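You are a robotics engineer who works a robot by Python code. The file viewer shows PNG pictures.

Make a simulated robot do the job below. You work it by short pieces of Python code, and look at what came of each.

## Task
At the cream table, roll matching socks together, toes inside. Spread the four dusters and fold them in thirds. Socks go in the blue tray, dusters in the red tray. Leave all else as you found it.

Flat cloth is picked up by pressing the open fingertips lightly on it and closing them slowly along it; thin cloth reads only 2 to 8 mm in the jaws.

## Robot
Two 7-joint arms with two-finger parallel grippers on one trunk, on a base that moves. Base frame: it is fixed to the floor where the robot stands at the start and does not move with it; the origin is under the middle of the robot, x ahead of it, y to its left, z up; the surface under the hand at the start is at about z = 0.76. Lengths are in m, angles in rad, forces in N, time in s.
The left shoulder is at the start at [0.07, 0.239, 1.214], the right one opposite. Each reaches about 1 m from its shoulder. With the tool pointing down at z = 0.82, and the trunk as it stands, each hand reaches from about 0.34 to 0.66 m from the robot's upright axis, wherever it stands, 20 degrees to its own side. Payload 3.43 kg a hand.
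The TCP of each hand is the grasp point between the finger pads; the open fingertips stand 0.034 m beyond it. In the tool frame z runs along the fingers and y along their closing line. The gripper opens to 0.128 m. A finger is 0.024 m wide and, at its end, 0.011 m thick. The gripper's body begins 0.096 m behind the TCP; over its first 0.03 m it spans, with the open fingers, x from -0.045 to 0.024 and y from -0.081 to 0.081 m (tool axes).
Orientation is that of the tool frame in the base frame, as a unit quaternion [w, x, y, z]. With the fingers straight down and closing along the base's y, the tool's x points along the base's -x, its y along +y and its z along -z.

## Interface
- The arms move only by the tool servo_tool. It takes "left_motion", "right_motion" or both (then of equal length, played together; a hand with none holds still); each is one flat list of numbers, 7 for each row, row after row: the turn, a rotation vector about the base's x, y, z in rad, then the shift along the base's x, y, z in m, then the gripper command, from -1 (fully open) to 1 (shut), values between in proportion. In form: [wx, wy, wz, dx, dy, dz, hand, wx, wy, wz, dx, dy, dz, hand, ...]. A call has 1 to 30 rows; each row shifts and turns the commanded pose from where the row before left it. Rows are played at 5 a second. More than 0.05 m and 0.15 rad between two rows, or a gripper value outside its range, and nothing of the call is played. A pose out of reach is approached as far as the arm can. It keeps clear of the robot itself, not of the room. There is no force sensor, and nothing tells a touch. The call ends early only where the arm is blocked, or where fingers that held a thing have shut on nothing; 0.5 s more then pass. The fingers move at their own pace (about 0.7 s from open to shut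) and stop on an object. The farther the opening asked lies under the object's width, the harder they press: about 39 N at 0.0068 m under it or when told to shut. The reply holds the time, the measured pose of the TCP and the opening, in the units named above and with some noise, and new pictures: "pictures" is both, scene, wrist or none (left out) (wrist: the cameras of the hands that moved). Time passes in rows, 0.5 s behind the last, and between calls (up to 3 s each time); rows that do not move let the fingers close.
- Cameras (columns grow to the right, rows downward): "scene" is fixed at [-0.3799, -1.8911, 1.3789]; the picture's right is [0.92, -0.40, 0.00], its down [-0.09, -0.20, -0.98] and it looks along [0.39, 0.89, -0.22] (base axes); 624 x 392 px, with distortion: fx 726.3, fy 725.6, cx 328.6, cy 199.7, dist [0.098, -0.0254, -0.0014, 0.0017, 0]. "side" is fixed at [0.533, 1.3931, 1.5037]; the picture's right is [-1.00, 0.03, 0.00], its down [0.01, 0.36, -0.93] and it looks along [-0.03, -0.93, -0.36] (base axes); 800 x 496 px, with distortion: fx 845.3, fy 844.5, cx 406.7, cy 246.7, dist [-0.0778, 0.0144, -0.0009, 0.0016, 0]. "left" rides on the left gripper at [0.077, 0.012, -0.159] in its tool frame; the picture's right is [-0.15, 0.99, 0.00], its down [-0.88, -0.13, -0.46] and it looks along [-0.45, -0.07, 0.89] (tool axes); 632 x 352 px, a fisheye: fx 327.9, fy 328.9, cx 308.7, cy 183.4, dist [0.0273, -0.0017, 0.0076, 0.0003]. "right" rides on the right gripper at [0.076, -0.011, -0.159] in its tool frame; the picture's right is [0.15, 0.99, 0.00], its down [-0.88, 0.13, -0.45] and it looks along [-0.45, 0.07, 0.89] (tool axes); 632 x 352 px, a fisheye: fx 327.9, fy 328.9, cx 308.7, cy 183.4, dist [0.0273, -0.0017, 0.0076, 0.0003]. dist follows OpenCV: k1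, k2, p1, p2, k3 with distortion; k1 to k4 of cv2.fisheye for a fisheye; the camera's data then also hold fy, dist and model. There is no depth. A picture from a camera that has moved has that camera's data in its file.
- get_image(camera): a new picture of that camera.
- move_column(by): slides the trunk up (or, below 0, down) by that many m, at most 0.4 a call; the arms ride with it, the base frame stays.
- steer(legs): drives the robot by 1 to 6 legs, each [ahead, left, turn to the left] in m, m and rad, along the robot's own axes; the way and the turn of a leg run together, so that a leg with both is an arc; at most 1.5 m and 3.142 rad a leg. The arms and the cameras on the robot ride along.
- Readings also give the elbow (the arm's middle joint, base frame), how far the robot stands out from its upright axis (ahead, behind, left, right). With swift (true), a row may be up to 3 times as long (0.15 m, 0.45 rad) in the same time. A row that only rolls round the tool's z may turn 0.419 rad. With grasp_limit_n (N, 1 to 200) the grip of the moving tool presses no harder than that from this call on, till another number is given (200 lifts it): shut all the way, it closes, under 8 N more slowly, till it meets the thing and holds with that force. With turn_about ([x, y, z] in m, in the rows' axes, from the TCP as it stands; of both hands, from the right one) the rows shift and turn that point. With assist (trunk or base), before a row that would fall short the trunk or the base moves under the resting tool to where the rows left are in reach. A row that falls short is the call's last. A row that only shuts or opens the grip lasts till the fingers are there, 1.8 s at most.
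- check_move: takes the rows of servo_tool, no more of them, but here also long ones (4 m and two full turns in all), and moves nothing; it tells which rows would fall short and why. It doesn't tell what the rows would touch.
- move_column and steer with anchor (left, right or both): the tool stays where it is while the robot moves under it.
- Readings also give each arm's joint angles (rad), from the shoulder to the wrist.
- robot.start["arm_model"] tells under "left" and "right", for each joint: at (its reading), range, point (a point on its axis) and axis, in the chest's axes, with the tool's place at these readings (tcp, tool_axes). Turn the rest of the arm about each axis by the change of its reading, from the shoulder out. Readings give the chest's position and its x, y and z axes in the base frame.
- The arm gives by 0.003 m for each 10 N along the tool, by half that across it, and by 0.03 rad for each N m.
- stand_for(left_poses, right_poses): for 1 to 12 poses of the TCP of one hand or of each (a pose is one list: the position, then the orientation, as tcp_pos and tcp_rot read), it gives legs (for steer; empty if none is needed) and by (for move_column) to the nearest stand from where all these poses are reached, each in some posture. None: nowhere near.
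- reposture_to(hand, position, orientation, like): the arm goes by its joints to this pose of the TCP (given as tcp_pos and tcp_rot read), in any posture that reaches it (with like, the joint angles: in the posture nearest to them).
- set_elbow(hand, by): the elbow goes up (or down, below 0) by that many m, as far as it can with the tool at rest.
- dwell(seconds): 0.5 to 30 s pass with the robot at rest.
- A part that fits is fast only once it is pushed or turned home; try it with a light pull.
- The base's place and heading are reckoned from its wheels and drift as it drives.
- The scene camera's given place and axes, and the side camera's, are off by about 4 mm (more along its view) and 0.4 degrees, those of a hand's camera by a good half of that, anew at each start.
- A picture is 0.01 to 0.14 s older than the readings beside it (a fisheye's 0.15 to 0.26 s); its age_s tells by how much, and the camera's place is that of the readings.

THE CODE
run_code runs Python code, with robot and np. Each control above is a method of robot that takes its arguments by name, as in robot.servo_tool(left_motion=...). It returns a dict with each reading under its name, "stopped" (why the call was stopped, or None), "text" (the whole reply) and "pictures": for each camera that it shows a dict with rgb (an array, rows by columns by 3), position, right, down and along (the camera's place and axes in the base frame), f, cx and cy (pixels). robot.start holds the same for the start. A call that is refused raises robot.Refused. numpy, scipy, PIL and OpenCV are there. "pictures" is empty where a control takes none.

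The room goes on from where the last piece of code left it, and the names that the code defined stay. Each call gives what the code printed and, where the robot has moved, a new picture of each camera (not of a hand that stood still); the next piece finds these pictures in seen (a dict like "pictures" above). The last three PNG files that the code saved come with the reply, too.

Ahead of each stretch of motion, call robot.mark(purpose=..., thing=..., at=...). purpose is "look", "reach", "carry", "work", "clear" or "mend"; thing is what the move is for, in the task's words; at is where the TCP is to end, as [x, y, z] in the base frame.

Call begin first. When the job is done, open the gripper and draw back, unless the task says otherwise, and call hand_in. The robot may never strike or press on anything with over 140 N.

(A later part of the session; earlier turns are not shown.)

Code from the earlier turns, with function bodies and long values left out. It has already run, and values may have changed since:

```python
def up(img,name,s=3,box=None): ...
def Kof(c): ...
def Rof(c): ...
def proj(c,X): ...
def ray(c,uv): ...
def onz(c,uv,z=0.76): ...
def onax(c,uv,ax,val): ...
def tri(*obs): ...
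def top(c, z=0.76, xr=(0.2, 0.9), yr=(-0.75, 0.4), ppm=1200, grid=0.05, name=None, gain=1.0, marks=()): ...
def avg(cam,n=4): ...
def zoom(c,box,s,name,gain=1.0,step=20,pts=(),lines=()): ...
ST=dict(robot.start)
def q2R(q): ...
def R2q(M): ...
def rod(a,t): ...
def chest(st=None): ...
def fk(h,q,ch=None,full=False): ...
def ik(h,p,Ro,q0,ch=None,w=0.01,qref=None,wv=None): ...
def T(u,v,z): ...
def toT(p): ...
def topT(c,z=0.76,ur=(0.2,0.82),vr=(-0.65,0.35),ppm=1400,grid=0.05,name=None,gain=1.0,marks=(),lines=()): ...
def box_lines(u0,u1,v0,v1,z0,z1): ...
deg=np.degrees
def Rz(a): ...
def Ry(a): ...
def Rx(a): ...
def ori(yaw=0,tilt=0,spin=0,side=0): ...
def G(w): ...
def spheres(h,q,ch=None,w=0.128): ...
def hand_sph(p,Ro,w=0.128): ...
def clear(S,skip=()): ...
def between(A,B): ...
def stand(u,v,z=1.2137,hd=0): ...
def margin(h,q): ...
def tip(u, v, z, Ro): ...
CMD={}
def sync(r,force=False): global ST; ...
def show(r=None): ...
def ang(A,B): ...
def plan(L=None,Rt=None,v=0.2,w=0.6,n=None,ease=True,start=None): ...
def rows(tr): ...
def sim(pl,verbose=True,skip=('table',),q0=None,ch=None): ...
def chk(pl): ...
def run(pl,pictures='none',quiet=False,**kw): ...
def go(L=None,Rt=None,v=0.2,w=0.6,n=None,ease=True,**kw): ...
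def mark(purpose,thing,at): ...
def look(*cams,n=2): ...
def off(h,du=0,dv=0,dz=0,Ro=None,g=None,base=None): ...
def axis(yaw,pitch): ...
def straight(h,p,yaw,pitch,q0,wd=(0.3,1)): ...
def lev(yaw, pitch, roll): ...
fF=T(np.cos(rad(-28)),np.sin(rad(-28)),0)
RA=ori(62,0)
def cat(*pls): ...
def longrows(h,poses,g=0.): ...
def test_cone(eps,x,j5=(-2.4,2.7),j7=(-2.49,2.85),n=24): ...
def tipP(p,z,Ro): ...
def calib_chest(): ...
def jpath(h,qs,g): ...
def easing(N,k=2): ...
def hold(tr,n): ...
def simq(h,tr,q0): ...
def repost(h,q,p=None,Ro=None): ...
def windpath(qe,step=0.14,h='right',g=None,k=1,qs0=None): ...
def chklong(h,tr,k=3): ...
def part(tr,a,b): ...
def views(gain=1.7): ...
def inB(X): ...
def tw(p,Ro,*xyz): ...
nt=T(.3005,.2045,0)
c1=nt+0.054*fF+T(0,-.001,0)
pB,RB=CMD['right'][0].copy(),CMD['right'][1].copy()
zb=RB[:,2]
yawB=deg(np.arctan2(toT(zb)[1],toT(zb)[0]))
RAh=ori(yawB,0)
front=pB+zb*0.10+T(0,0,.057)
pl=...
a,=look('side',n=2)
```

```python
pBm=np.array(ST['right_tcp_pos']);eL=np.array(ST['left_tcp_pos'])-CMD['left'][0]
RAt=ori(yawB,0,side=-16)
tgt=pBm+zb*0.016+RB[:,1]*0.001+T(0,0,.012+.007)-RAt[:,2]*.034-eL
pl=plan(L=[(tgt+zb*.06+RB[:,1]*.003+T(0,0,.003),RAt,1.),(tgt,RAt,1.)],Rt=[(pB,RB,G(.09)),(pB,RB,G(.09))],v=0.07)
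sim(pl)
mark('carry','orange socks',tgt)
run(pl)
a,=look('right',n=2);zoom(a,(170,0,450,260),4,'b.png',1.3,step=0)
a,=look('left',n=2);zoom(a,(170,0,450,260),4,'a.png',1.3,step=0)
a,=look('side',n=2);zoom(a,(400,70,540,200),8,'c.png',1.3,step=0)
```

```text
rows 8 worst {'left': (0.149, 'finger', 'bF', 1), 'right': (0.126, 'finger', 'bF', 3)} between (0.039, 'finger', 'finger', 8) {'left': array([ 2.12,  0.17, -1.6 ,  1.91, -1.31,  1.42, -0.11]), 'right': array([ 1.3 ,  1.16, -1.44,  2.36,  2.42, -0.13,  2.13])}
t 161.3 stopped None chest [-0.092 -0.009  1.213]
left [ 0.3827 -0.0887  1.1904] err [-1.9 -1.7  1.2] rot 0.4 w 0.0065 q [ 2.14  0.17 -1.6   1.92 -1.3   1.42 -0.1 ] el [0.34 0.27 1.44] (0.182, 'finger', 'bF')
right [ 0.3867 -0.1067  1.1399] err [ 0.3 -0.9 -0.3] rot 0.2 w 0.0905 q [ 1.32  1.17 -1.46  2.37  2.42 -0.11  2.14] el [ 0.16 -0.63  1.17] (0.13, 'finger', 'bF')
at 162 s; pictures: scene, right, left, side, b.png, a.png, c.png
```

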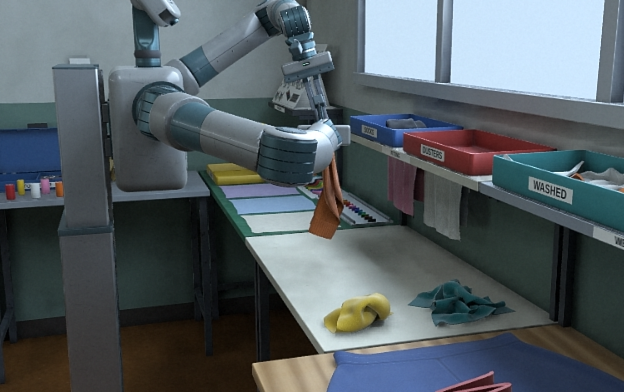

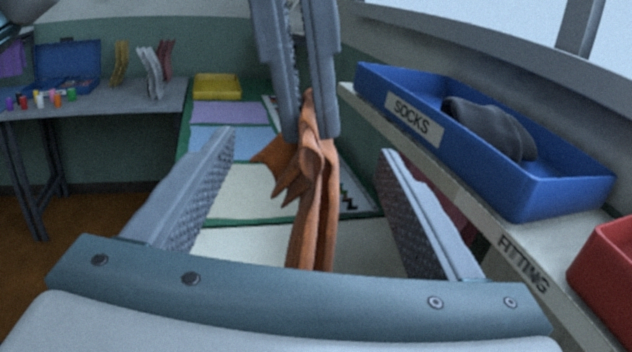

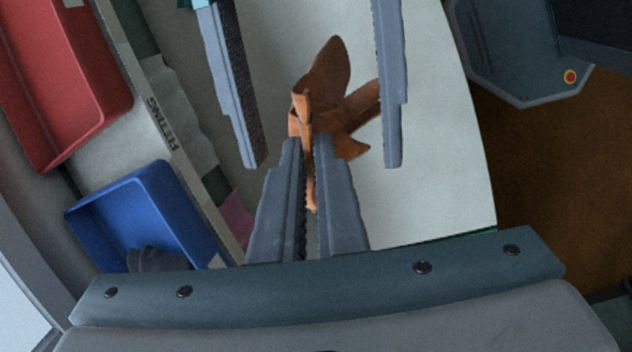

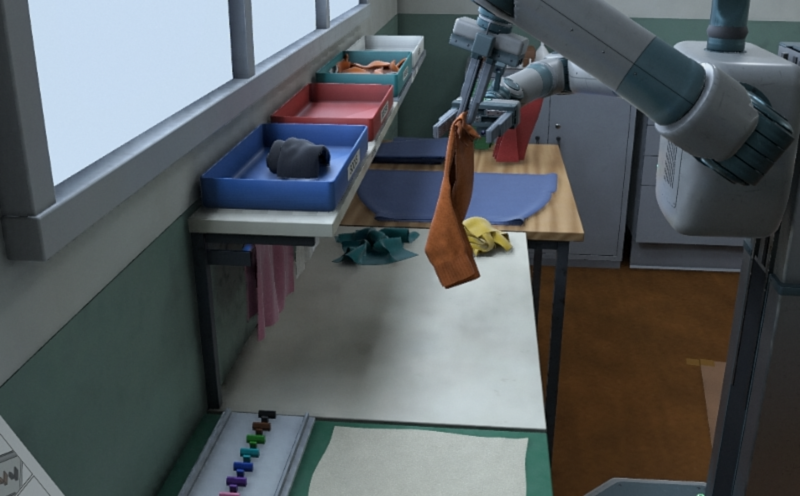

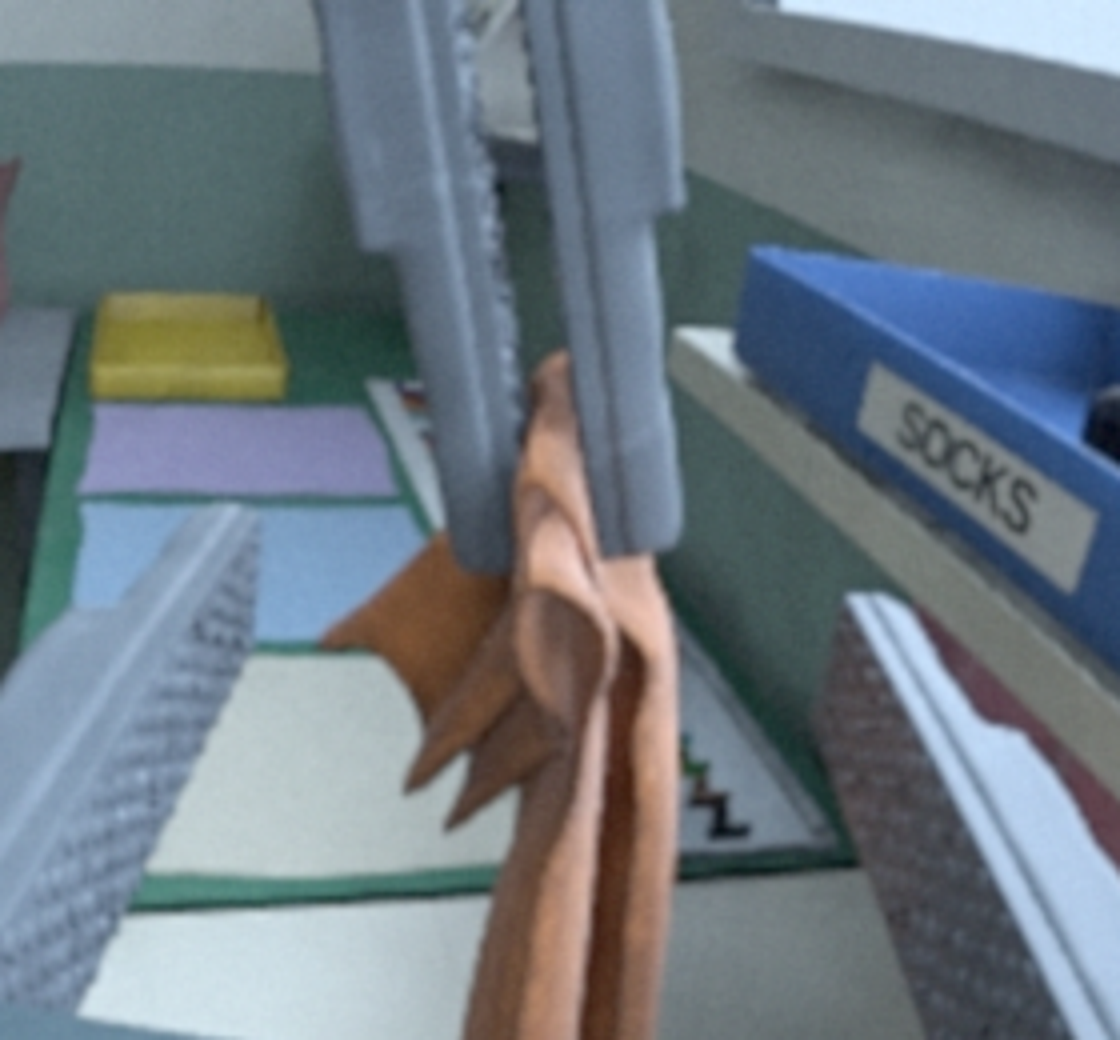

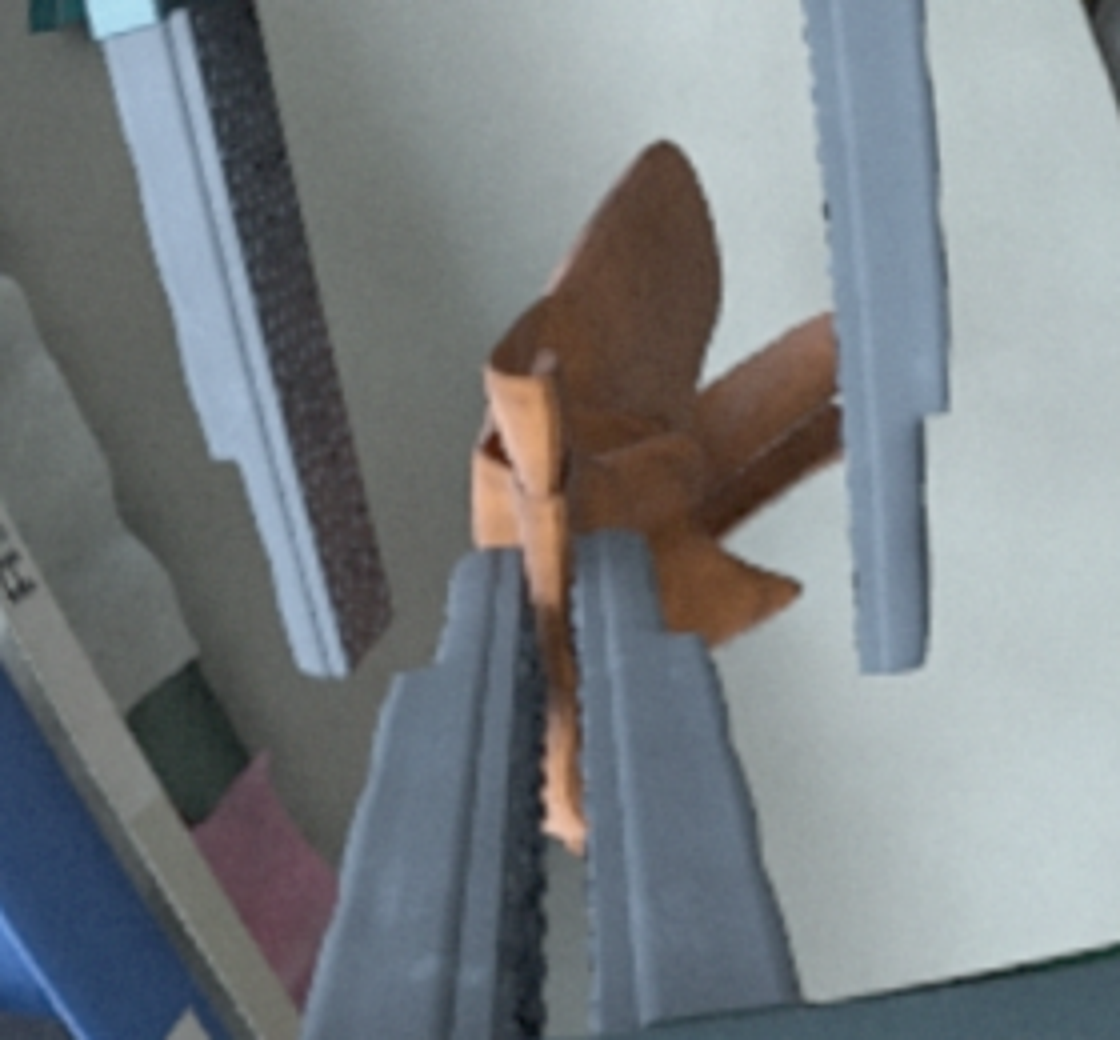

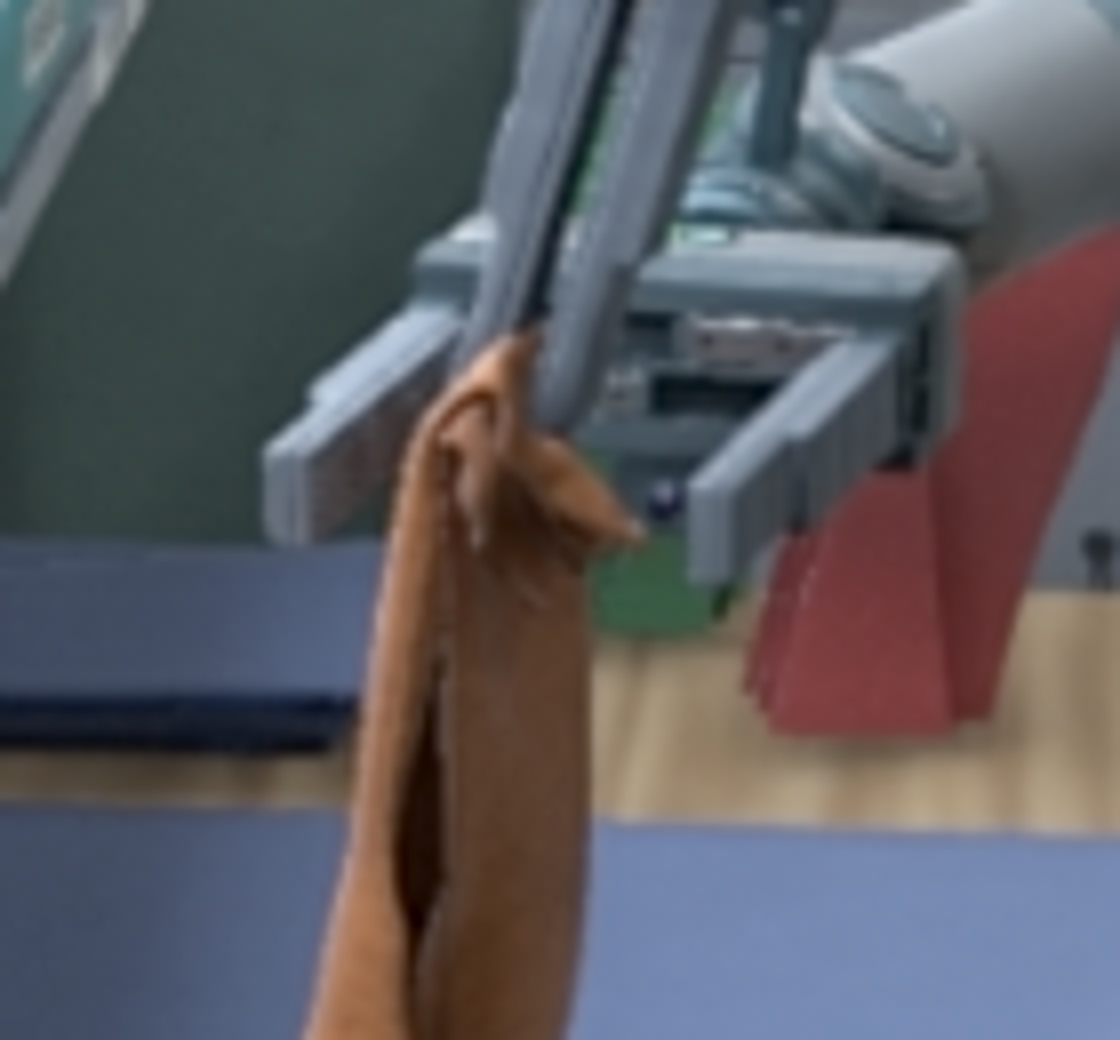

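```python
mark('reach','toes of the orange socks',pB)
go(Rt=[(pB,RB,G(.025)),(pB,RB,1.)],n=8,ease=False,quiet=True)
print(ST['right_gripper_width'])
pA0=CMD['left'][0].copy();watch=pB+zb*.075+T(0.012,0,.15)
mark('clear','orange socks',watch)
go(L=[(pA0+T(0,0,.003),RAt,G(.02)),(pA0+T(-.005,0,.035),RAt,G(.05)),(watch,RAh,G(.105))],v=0.12)
a,=look('right',n=2);zoom(a,(170,0,450,260),4,'b.png',1.3,step=0)
q0=np.array(ST['right_joint angles'])
qe=np.r_[q0[:4],-2.7,-.15,-2.85];WT=windpath(qe);print(simq('right',WT,q0)[::9].round(2));chklong('right',WT);sim({'right':WT})
```

```text
0.0078
t 167.7 stopped None chest [-0.092 -0.009  1.213]
left [ 0.417  -0.0348  1.2856] err [-2.4 -0.8  1. ] rot 0.2 w 0.1048 q [ 2.15  0.21 -1.52  1.55 -1.    1.74 -0.44] el [0.33 0.29 1.45] (0.171, 'finger', 'bF')
right [ 0.3864 -0.1068  1.1399] err [-0.  -1.  -0.3] rot 0.3 w 0.0078 q [ 1.3   1.17 -1.44  2.37  2.42 -0.12  2.13] el [ 0.16 -0.63  1.16] (0.141, 'body', 'shelf')
[[ 1.3   1.17 -1.44  2.37  2.42 -0.12  2.13]
 [ 1.31  1.16 -1.45  2.36  1.84 -0.13  1.54]
 [ 1.32  1.16 -1.46  2.36  1.2  -0.13  0.94]
 [ 1.32  1.16 -1.45  2.36  0.56 -0.13  0.33]
 [ 1.32  1.16 -1.45  2.36 -0.08 -0.13 -0.28]
 [ 1.31  1.16 -1.45  2.36 -0.71 -0.14 -0.89]
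 [ 1.32  1.16 -1.45  2.36 -1.35 -0.14 -1.5 ]
 [ 1.32  1.16 -1.46  2.36 -1.96 -0.15 -2.13]
 [ 1.32  1.16 -1.46  2.36 -2.57 -0.15 -2.77]]
25 every row is in reach
rows 74 worst {'right': (0.118, 'body', 'rF', 47)} between (0.106, 'finger', 'finger', 55) {'right': array([ 1.32,  1.16, -1.46,  2.36, -2.68, -0.15, -2.87])}
at 168 s; pictures: scene, right, left, side, b.png
```

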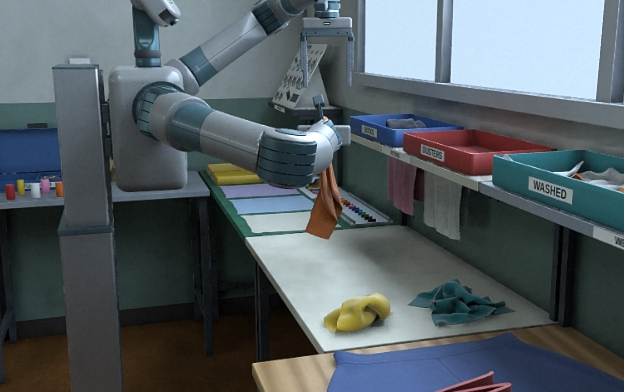

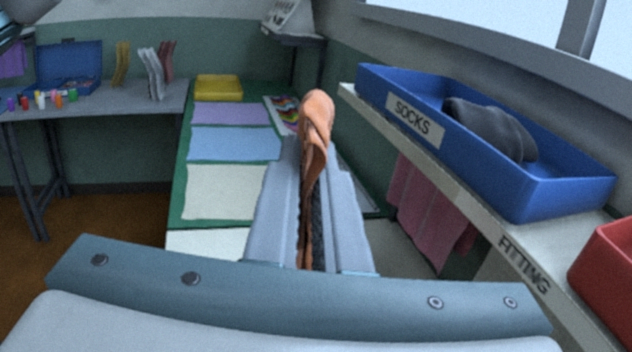

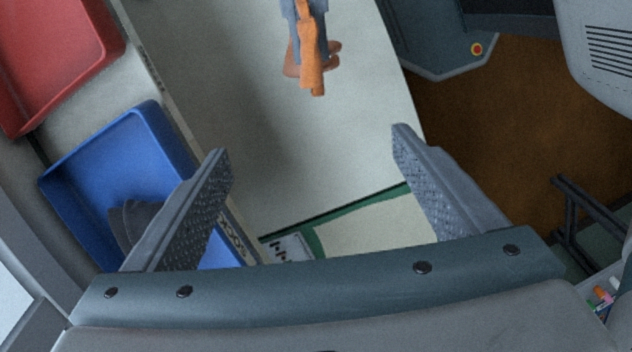

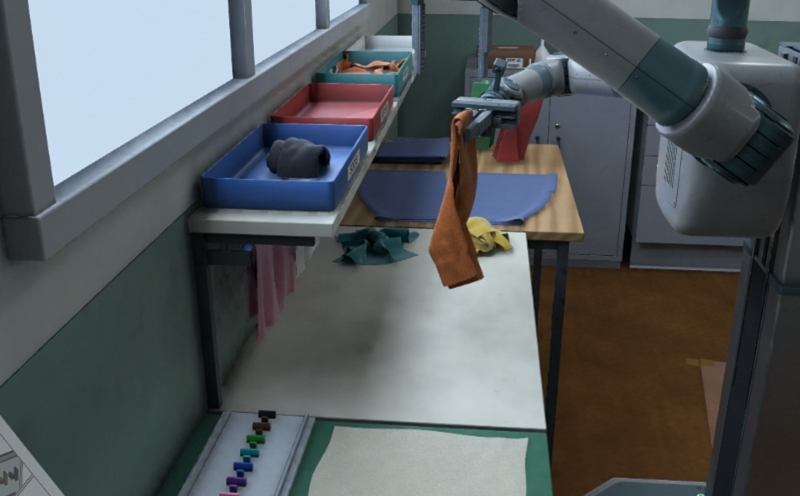

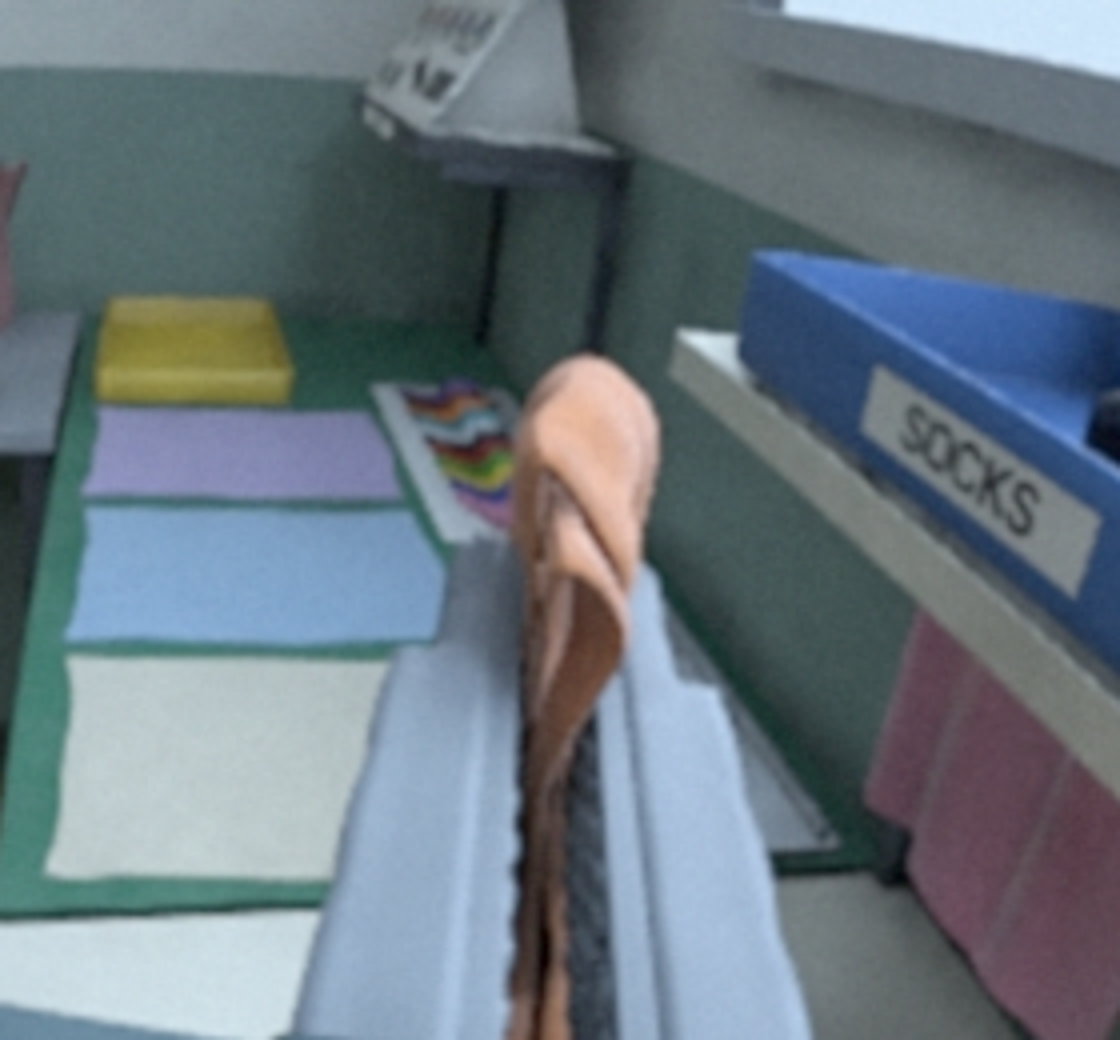

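```python
mark('work','orange socks',WT[0][69])
run({'right':part(WT,0,60)})
views(1.3)
```

```text
t 181.3 stopped None chest [-0.092 -0.009  1.214]
left [ 0.417  -0.035   1.2854] err [-2.4 -1.   0.8] rot 0.2 w 0.1048 q [ 2.15  0.21 -1.52  1.55 -1.01  1.74 -0.44] el [0.33 0.29 1.45] (0.17, 'finger', 'bF')
right [ 0.4086 -0.117   1.19  ] err [ 0.6 -1.8 -0.1] rot 0.3 w 0.0073 q [ 1.3   1.17 -1.43  2.37 -1.75 -0.14 -1.93] el [ 0.16 -0.63  1.17] (0.144, 'body', 'shelf')
at 184 s; pictures: scene, right, side, b.png, a.png, c.png
```

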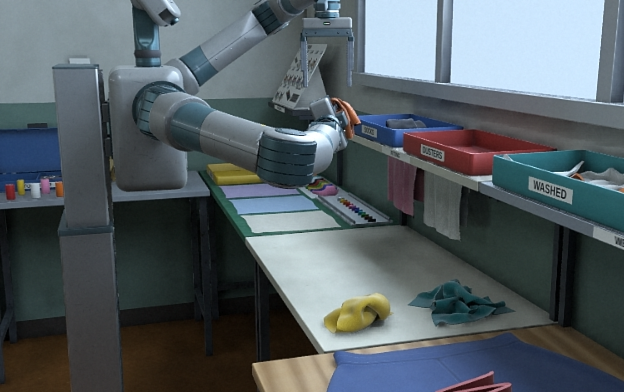

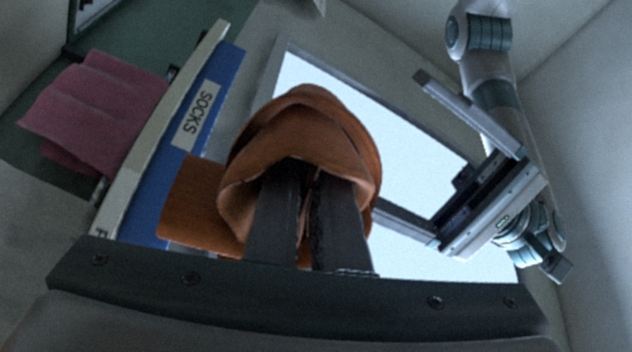

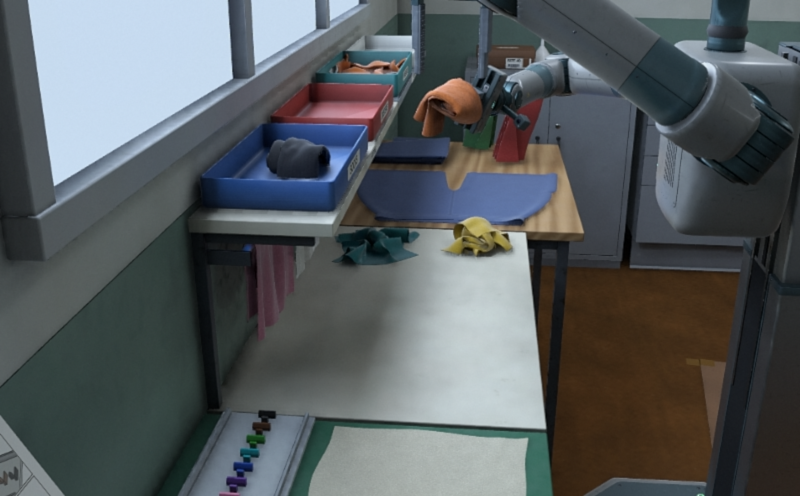

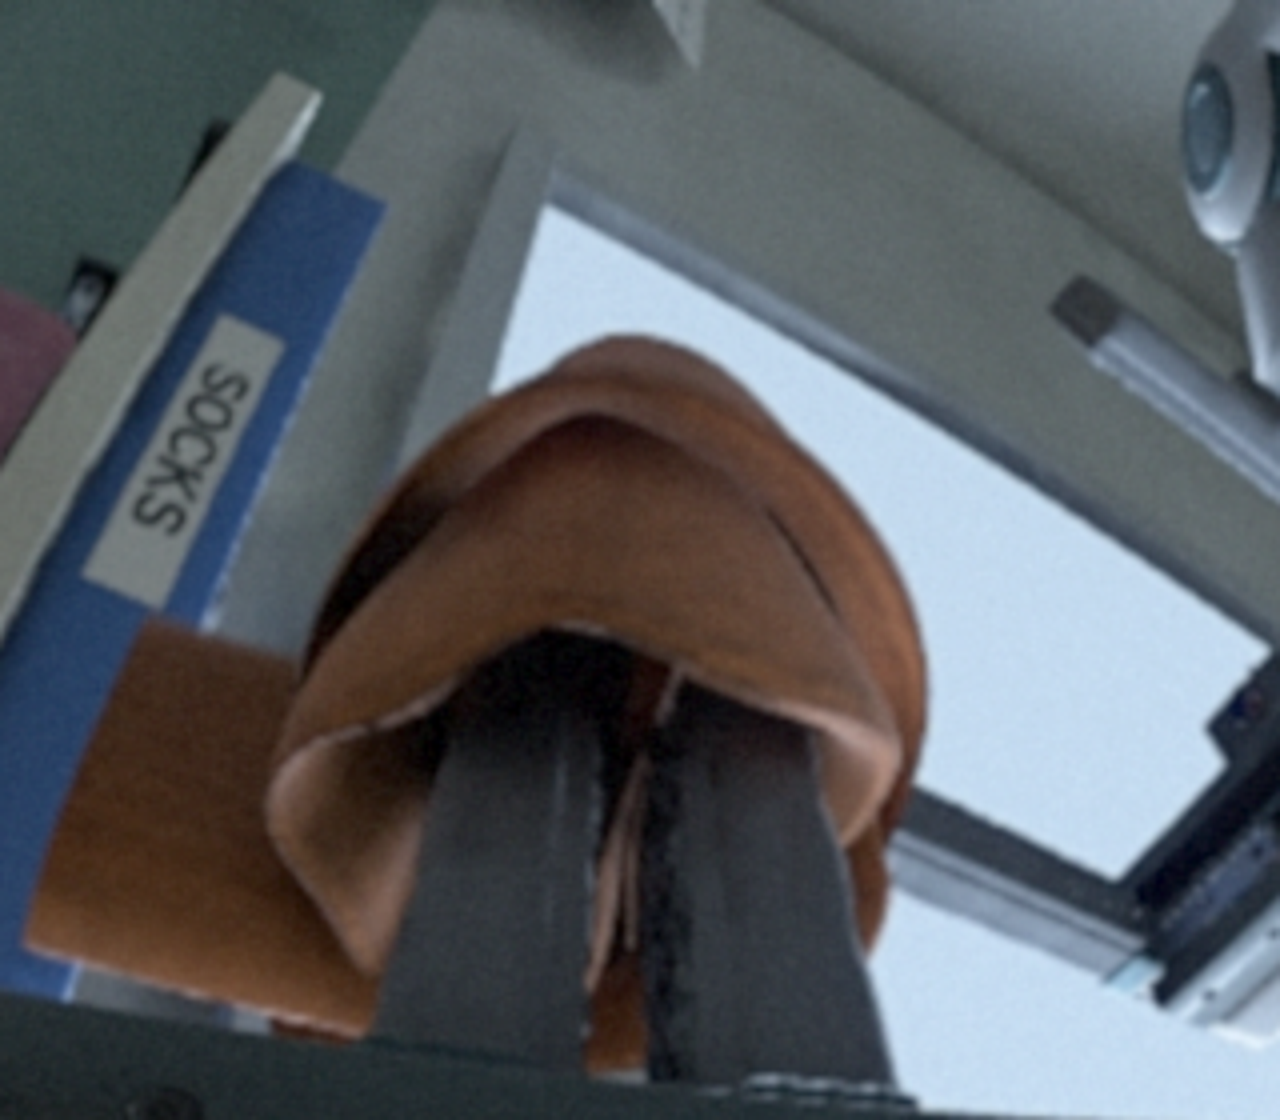

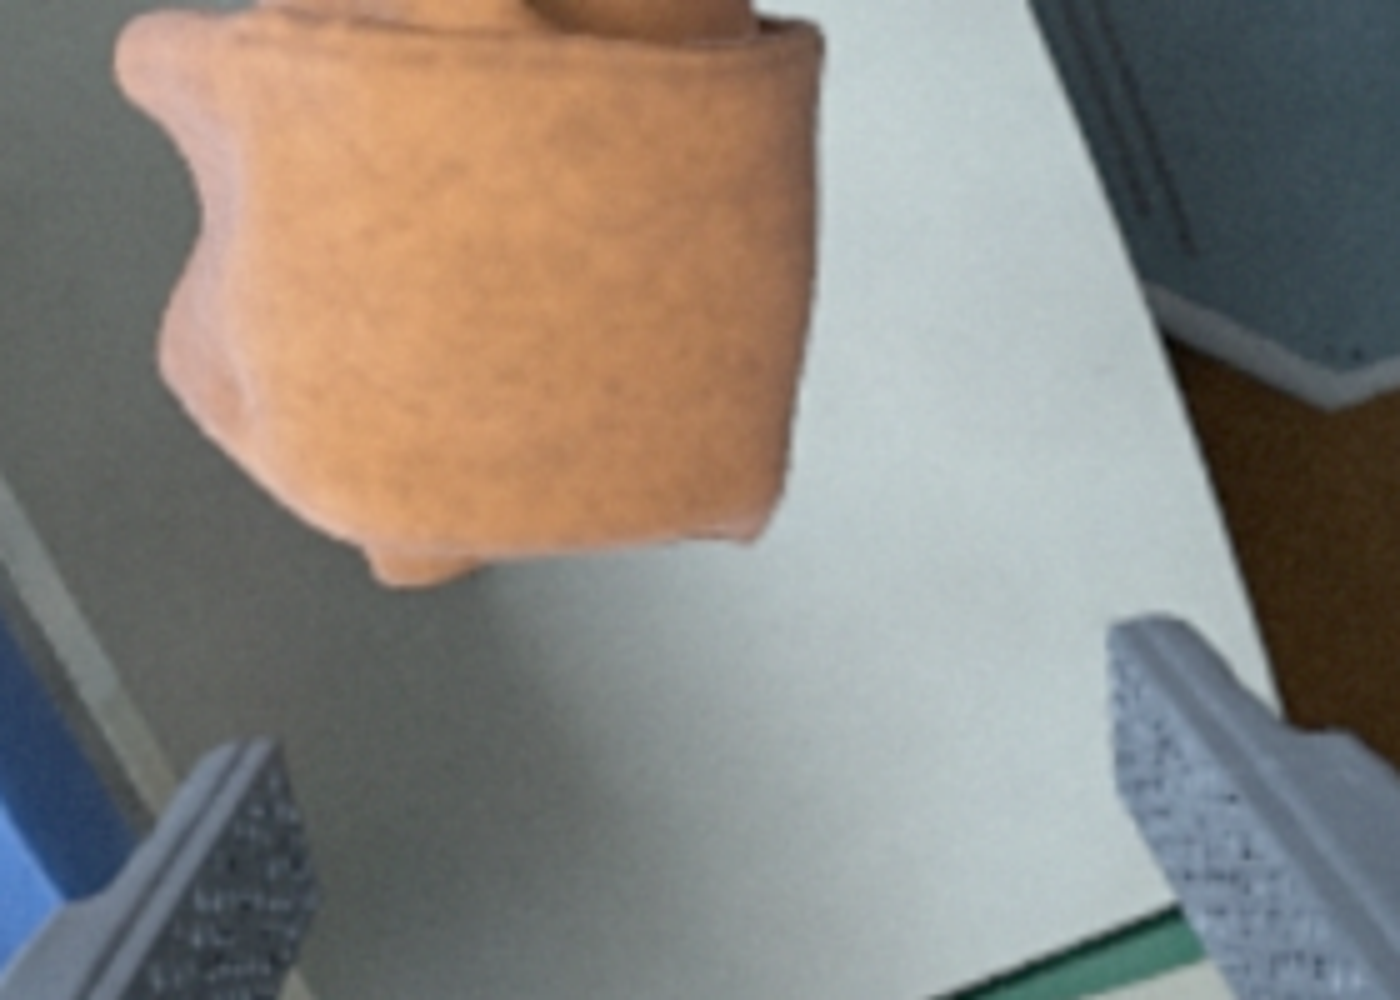

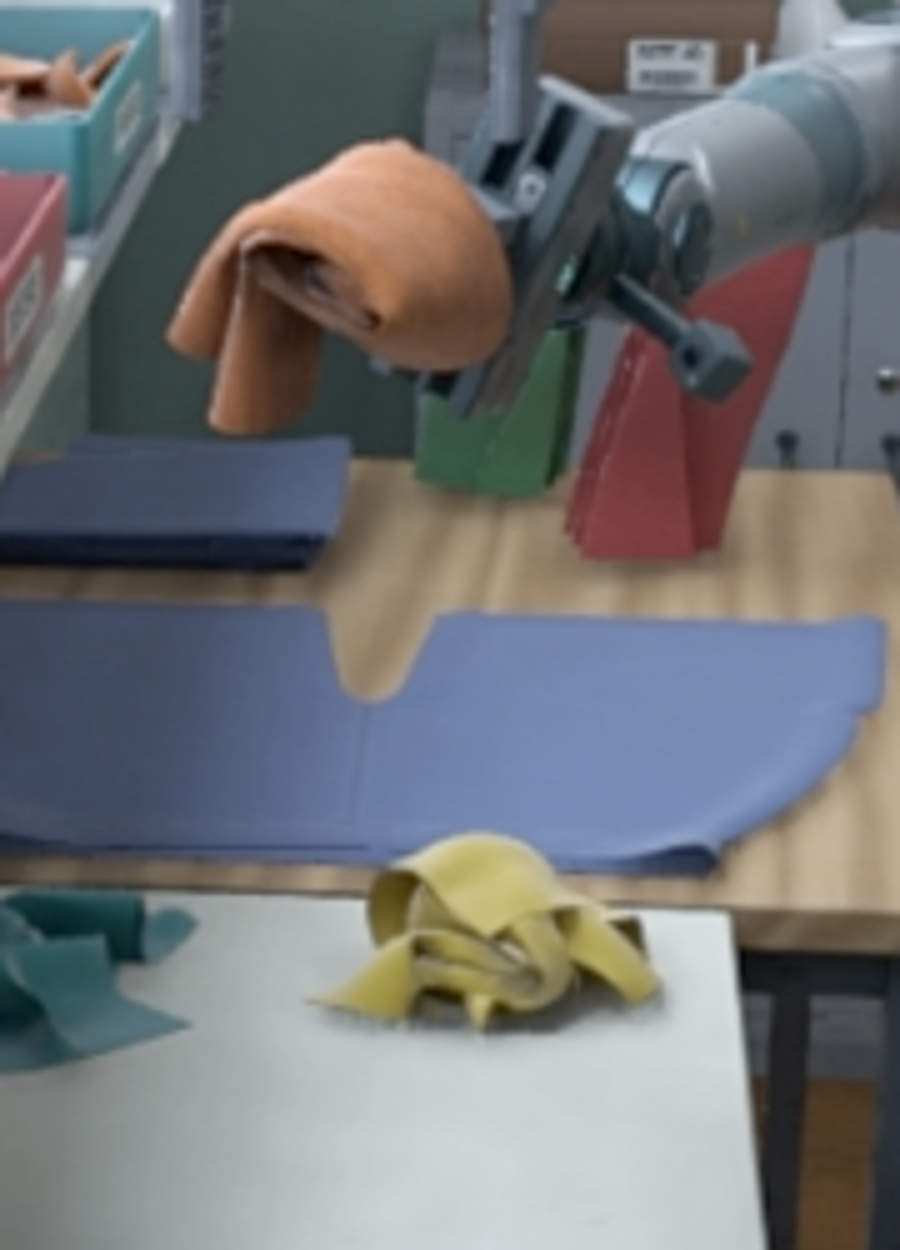

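```python
for i in range(67,71): print(i,toT(WT[1][i].T).round(2)[1])
run({'right':part(WT,60,69)})
lfc,sdc=look('left','side',n=3)
pBm=np.array(ST['right_tcp_pos']);RBm=q2R(ST['right_tcp_rot'])
fl=[tw(pBm,RBm,(-.012,s*.015,-.03),(-.012,s*.015,.034),(.012,s*.015,.034),(.012,s*.015,-.03)) for s in (-1,1)]+[tw(pBm,RBm,(x,-.015,.034),(x,.015,.034)) for x in (-.012,.012)]
ruler=[tw(pBm,RBm,(-.015,-.05,z),(-.015,.05,z)) for z in (.04,.05,.06,.07)]
zoom(lfc,(170,0,450,200),5,'a.png',1.3,step=0,lines=fl+ruler)
zoom(sdc,(410,65,530,150),10,'b.png',1.3,step=0,lines=fl)
```

```text
67 [-0.94  0.28  0.21]
68 [-0.95  0.29  0.07]
69 [-0.95  0.3  -0.06]
70 [-0.93  0.3  -0.2 ]
t 186.7 stopped None chest [-0.092 -0.009  1.214]
left [ 0.4169 -0.035   1.2854] err [-2.5 -1.   0.8] rot 0.2 w 0.1048 q [ 2.15  0.21 -1.52  1.55 -1.01  1.74 -0.44] el [0.33 0.29 1.45] (0.17, 'finger', 'bF')
right [ 0.3895 -0.1087  1.1842] err [ 0.5 -1.1  0.8] rot 0.4 w 0.0073 q [ 1.32  1.17 -1.46  2.37 -2.37 -0.15 -2.55] el [ 0.16 -0.63  1.17] (0.145, 'body', 'rF')
at 187 s; pictures: scene, right, side, a.png, b.png
```

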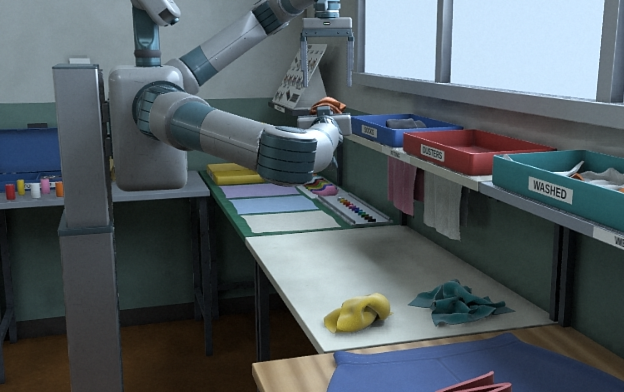

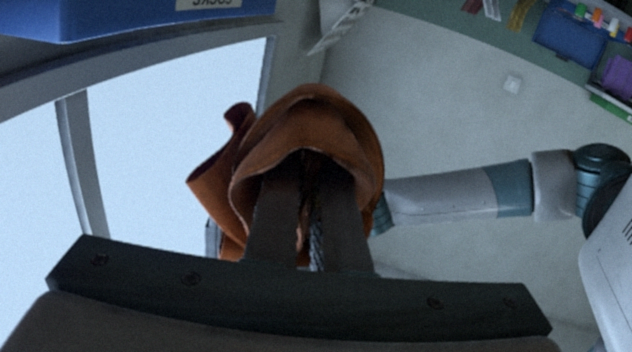

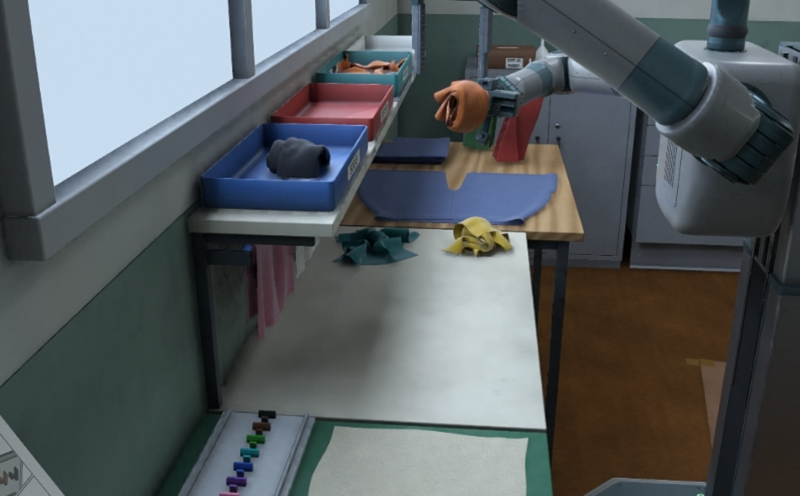

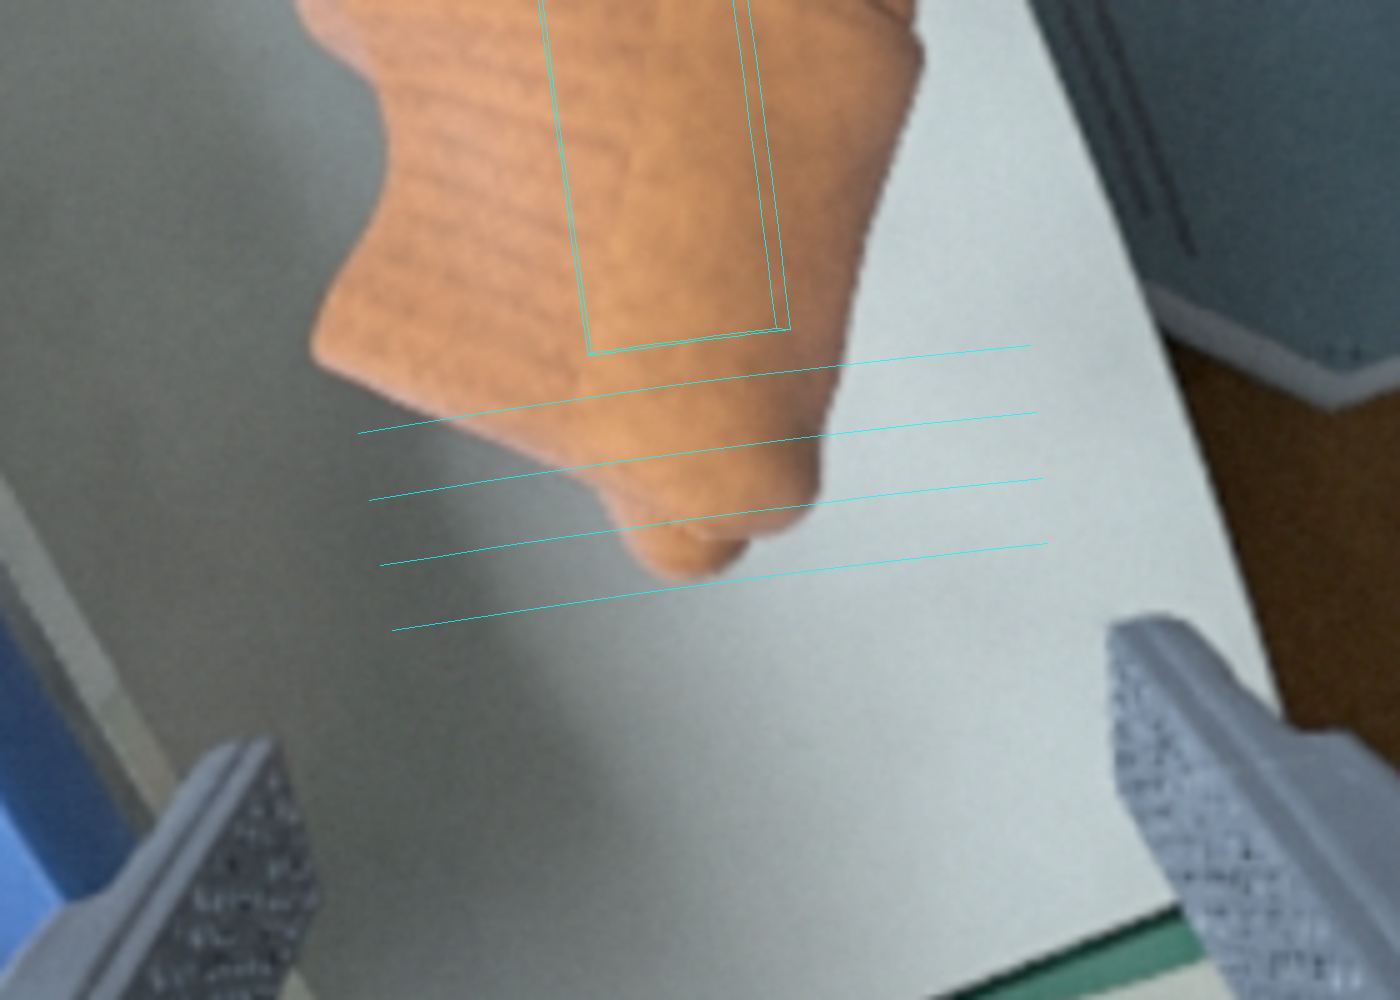

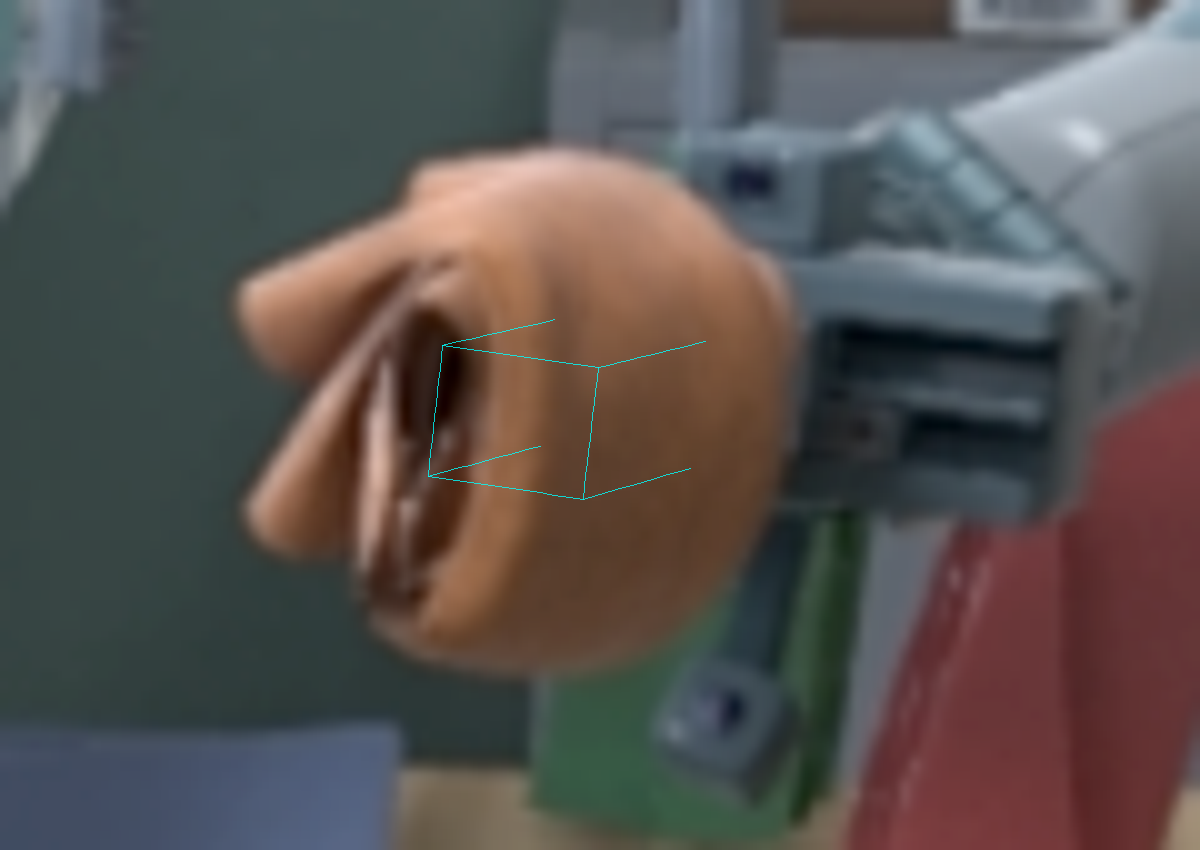

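```python
zb=RBm[:,2];yawB=deg(np.arctan2(toT(zb)[1],toT(zb)[0]));RAh=ori(yawB,4)
eL=np.array(ST['left_tcp_pos'])-CMD['left'][0]
tgt=pBm+RBm@[0.004,-0.001,0.052]-eL
pl=plan(L=[(tgt+T(0,0,.065)-RBm[:,1]*.006,RAh,G(.11)),(tgt-RBm[:,1]*.005,RAh,G(.11))],v=0.1)
mark('reach','orange sock roll',tgt)
run(pl,quiet=True)
go(L=[(tgt,RAh,G(.04)),(tgt,RAh,1.)],n=7,ease=False,grasp_limit_n=22)
a,=look('side',n=2);zoom(a,(410,55,530,150),8,'c.png',1.3,step=0)
assert 0.008<ST['left_gripper_width']<0.03
pB,RB=CMD['right'][0].copy(),CMD['right'][1].copy()
mark('clear','orange sock roll',pB-zb*0.105)
go(Rt=[(pB-zb*0.002,RB,G(.0145))],n=3,ease=False,quiet=True)
go(Rt=[(pB-zb*0.04,RB,G(.0145))],v=0.04)
a,=look('left',n=2);zoom(a,(150,0,470,240),4,'a.png',1.3,step=0)
a,=look('right',n=2);zoom(a,(150,0,470,280),4,'b.png',1.7,step=0)
```

```text
t 194.2 stopped None chest [-0.092 -0.009  1.214]
left [ 0.4065 -0.0584  1.1862] err [-1.9 -0.2  1.1] rot 0.4 w 0.0138 q [ 2.06  0.16 -1.61  1.7  -1.11  1.62 -0.33] el [0.35 0.26 1.42] (0.153, 'finger', 'bF')
right [ 0.3892 -0.1099  1.1833] err [ 0.2 -2.3 -0.1] rot 0.3 w 0.0073 q [ 1.31  1.17 -1.45  2.37 -2.37 -0.15 -2.56] el [ 0.16 -0.63  1.17] (0.145, 'body', 'rF')
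t 198.7 stopped None chest [-0.092 -0.009  1.214]
left [ 0.4066 -0.0592  1.1858] err [-1.8 -1.   0.7] rot 0.4 w 0.0114 q [ 2.06  0.15 -1.61  1.69 -1.11  1.62 -0.34] el [0.36 0.26 1.41] (0.153, 'finger', 'bF')
right [ 0.3778 -0.1464  1.1795] err [ 0.4 -0.8  0.3] rot 0.3 w 0.0133 q [ 1.42  1.28 -1.6   2.37 -2.48 -0.27 -2.44] el [ 0.12 -0.65  1.19] (0.156, 'body', 'rF')
at 201 s; pictures: scene, right, left, side, c.png, a.png, b.png
```

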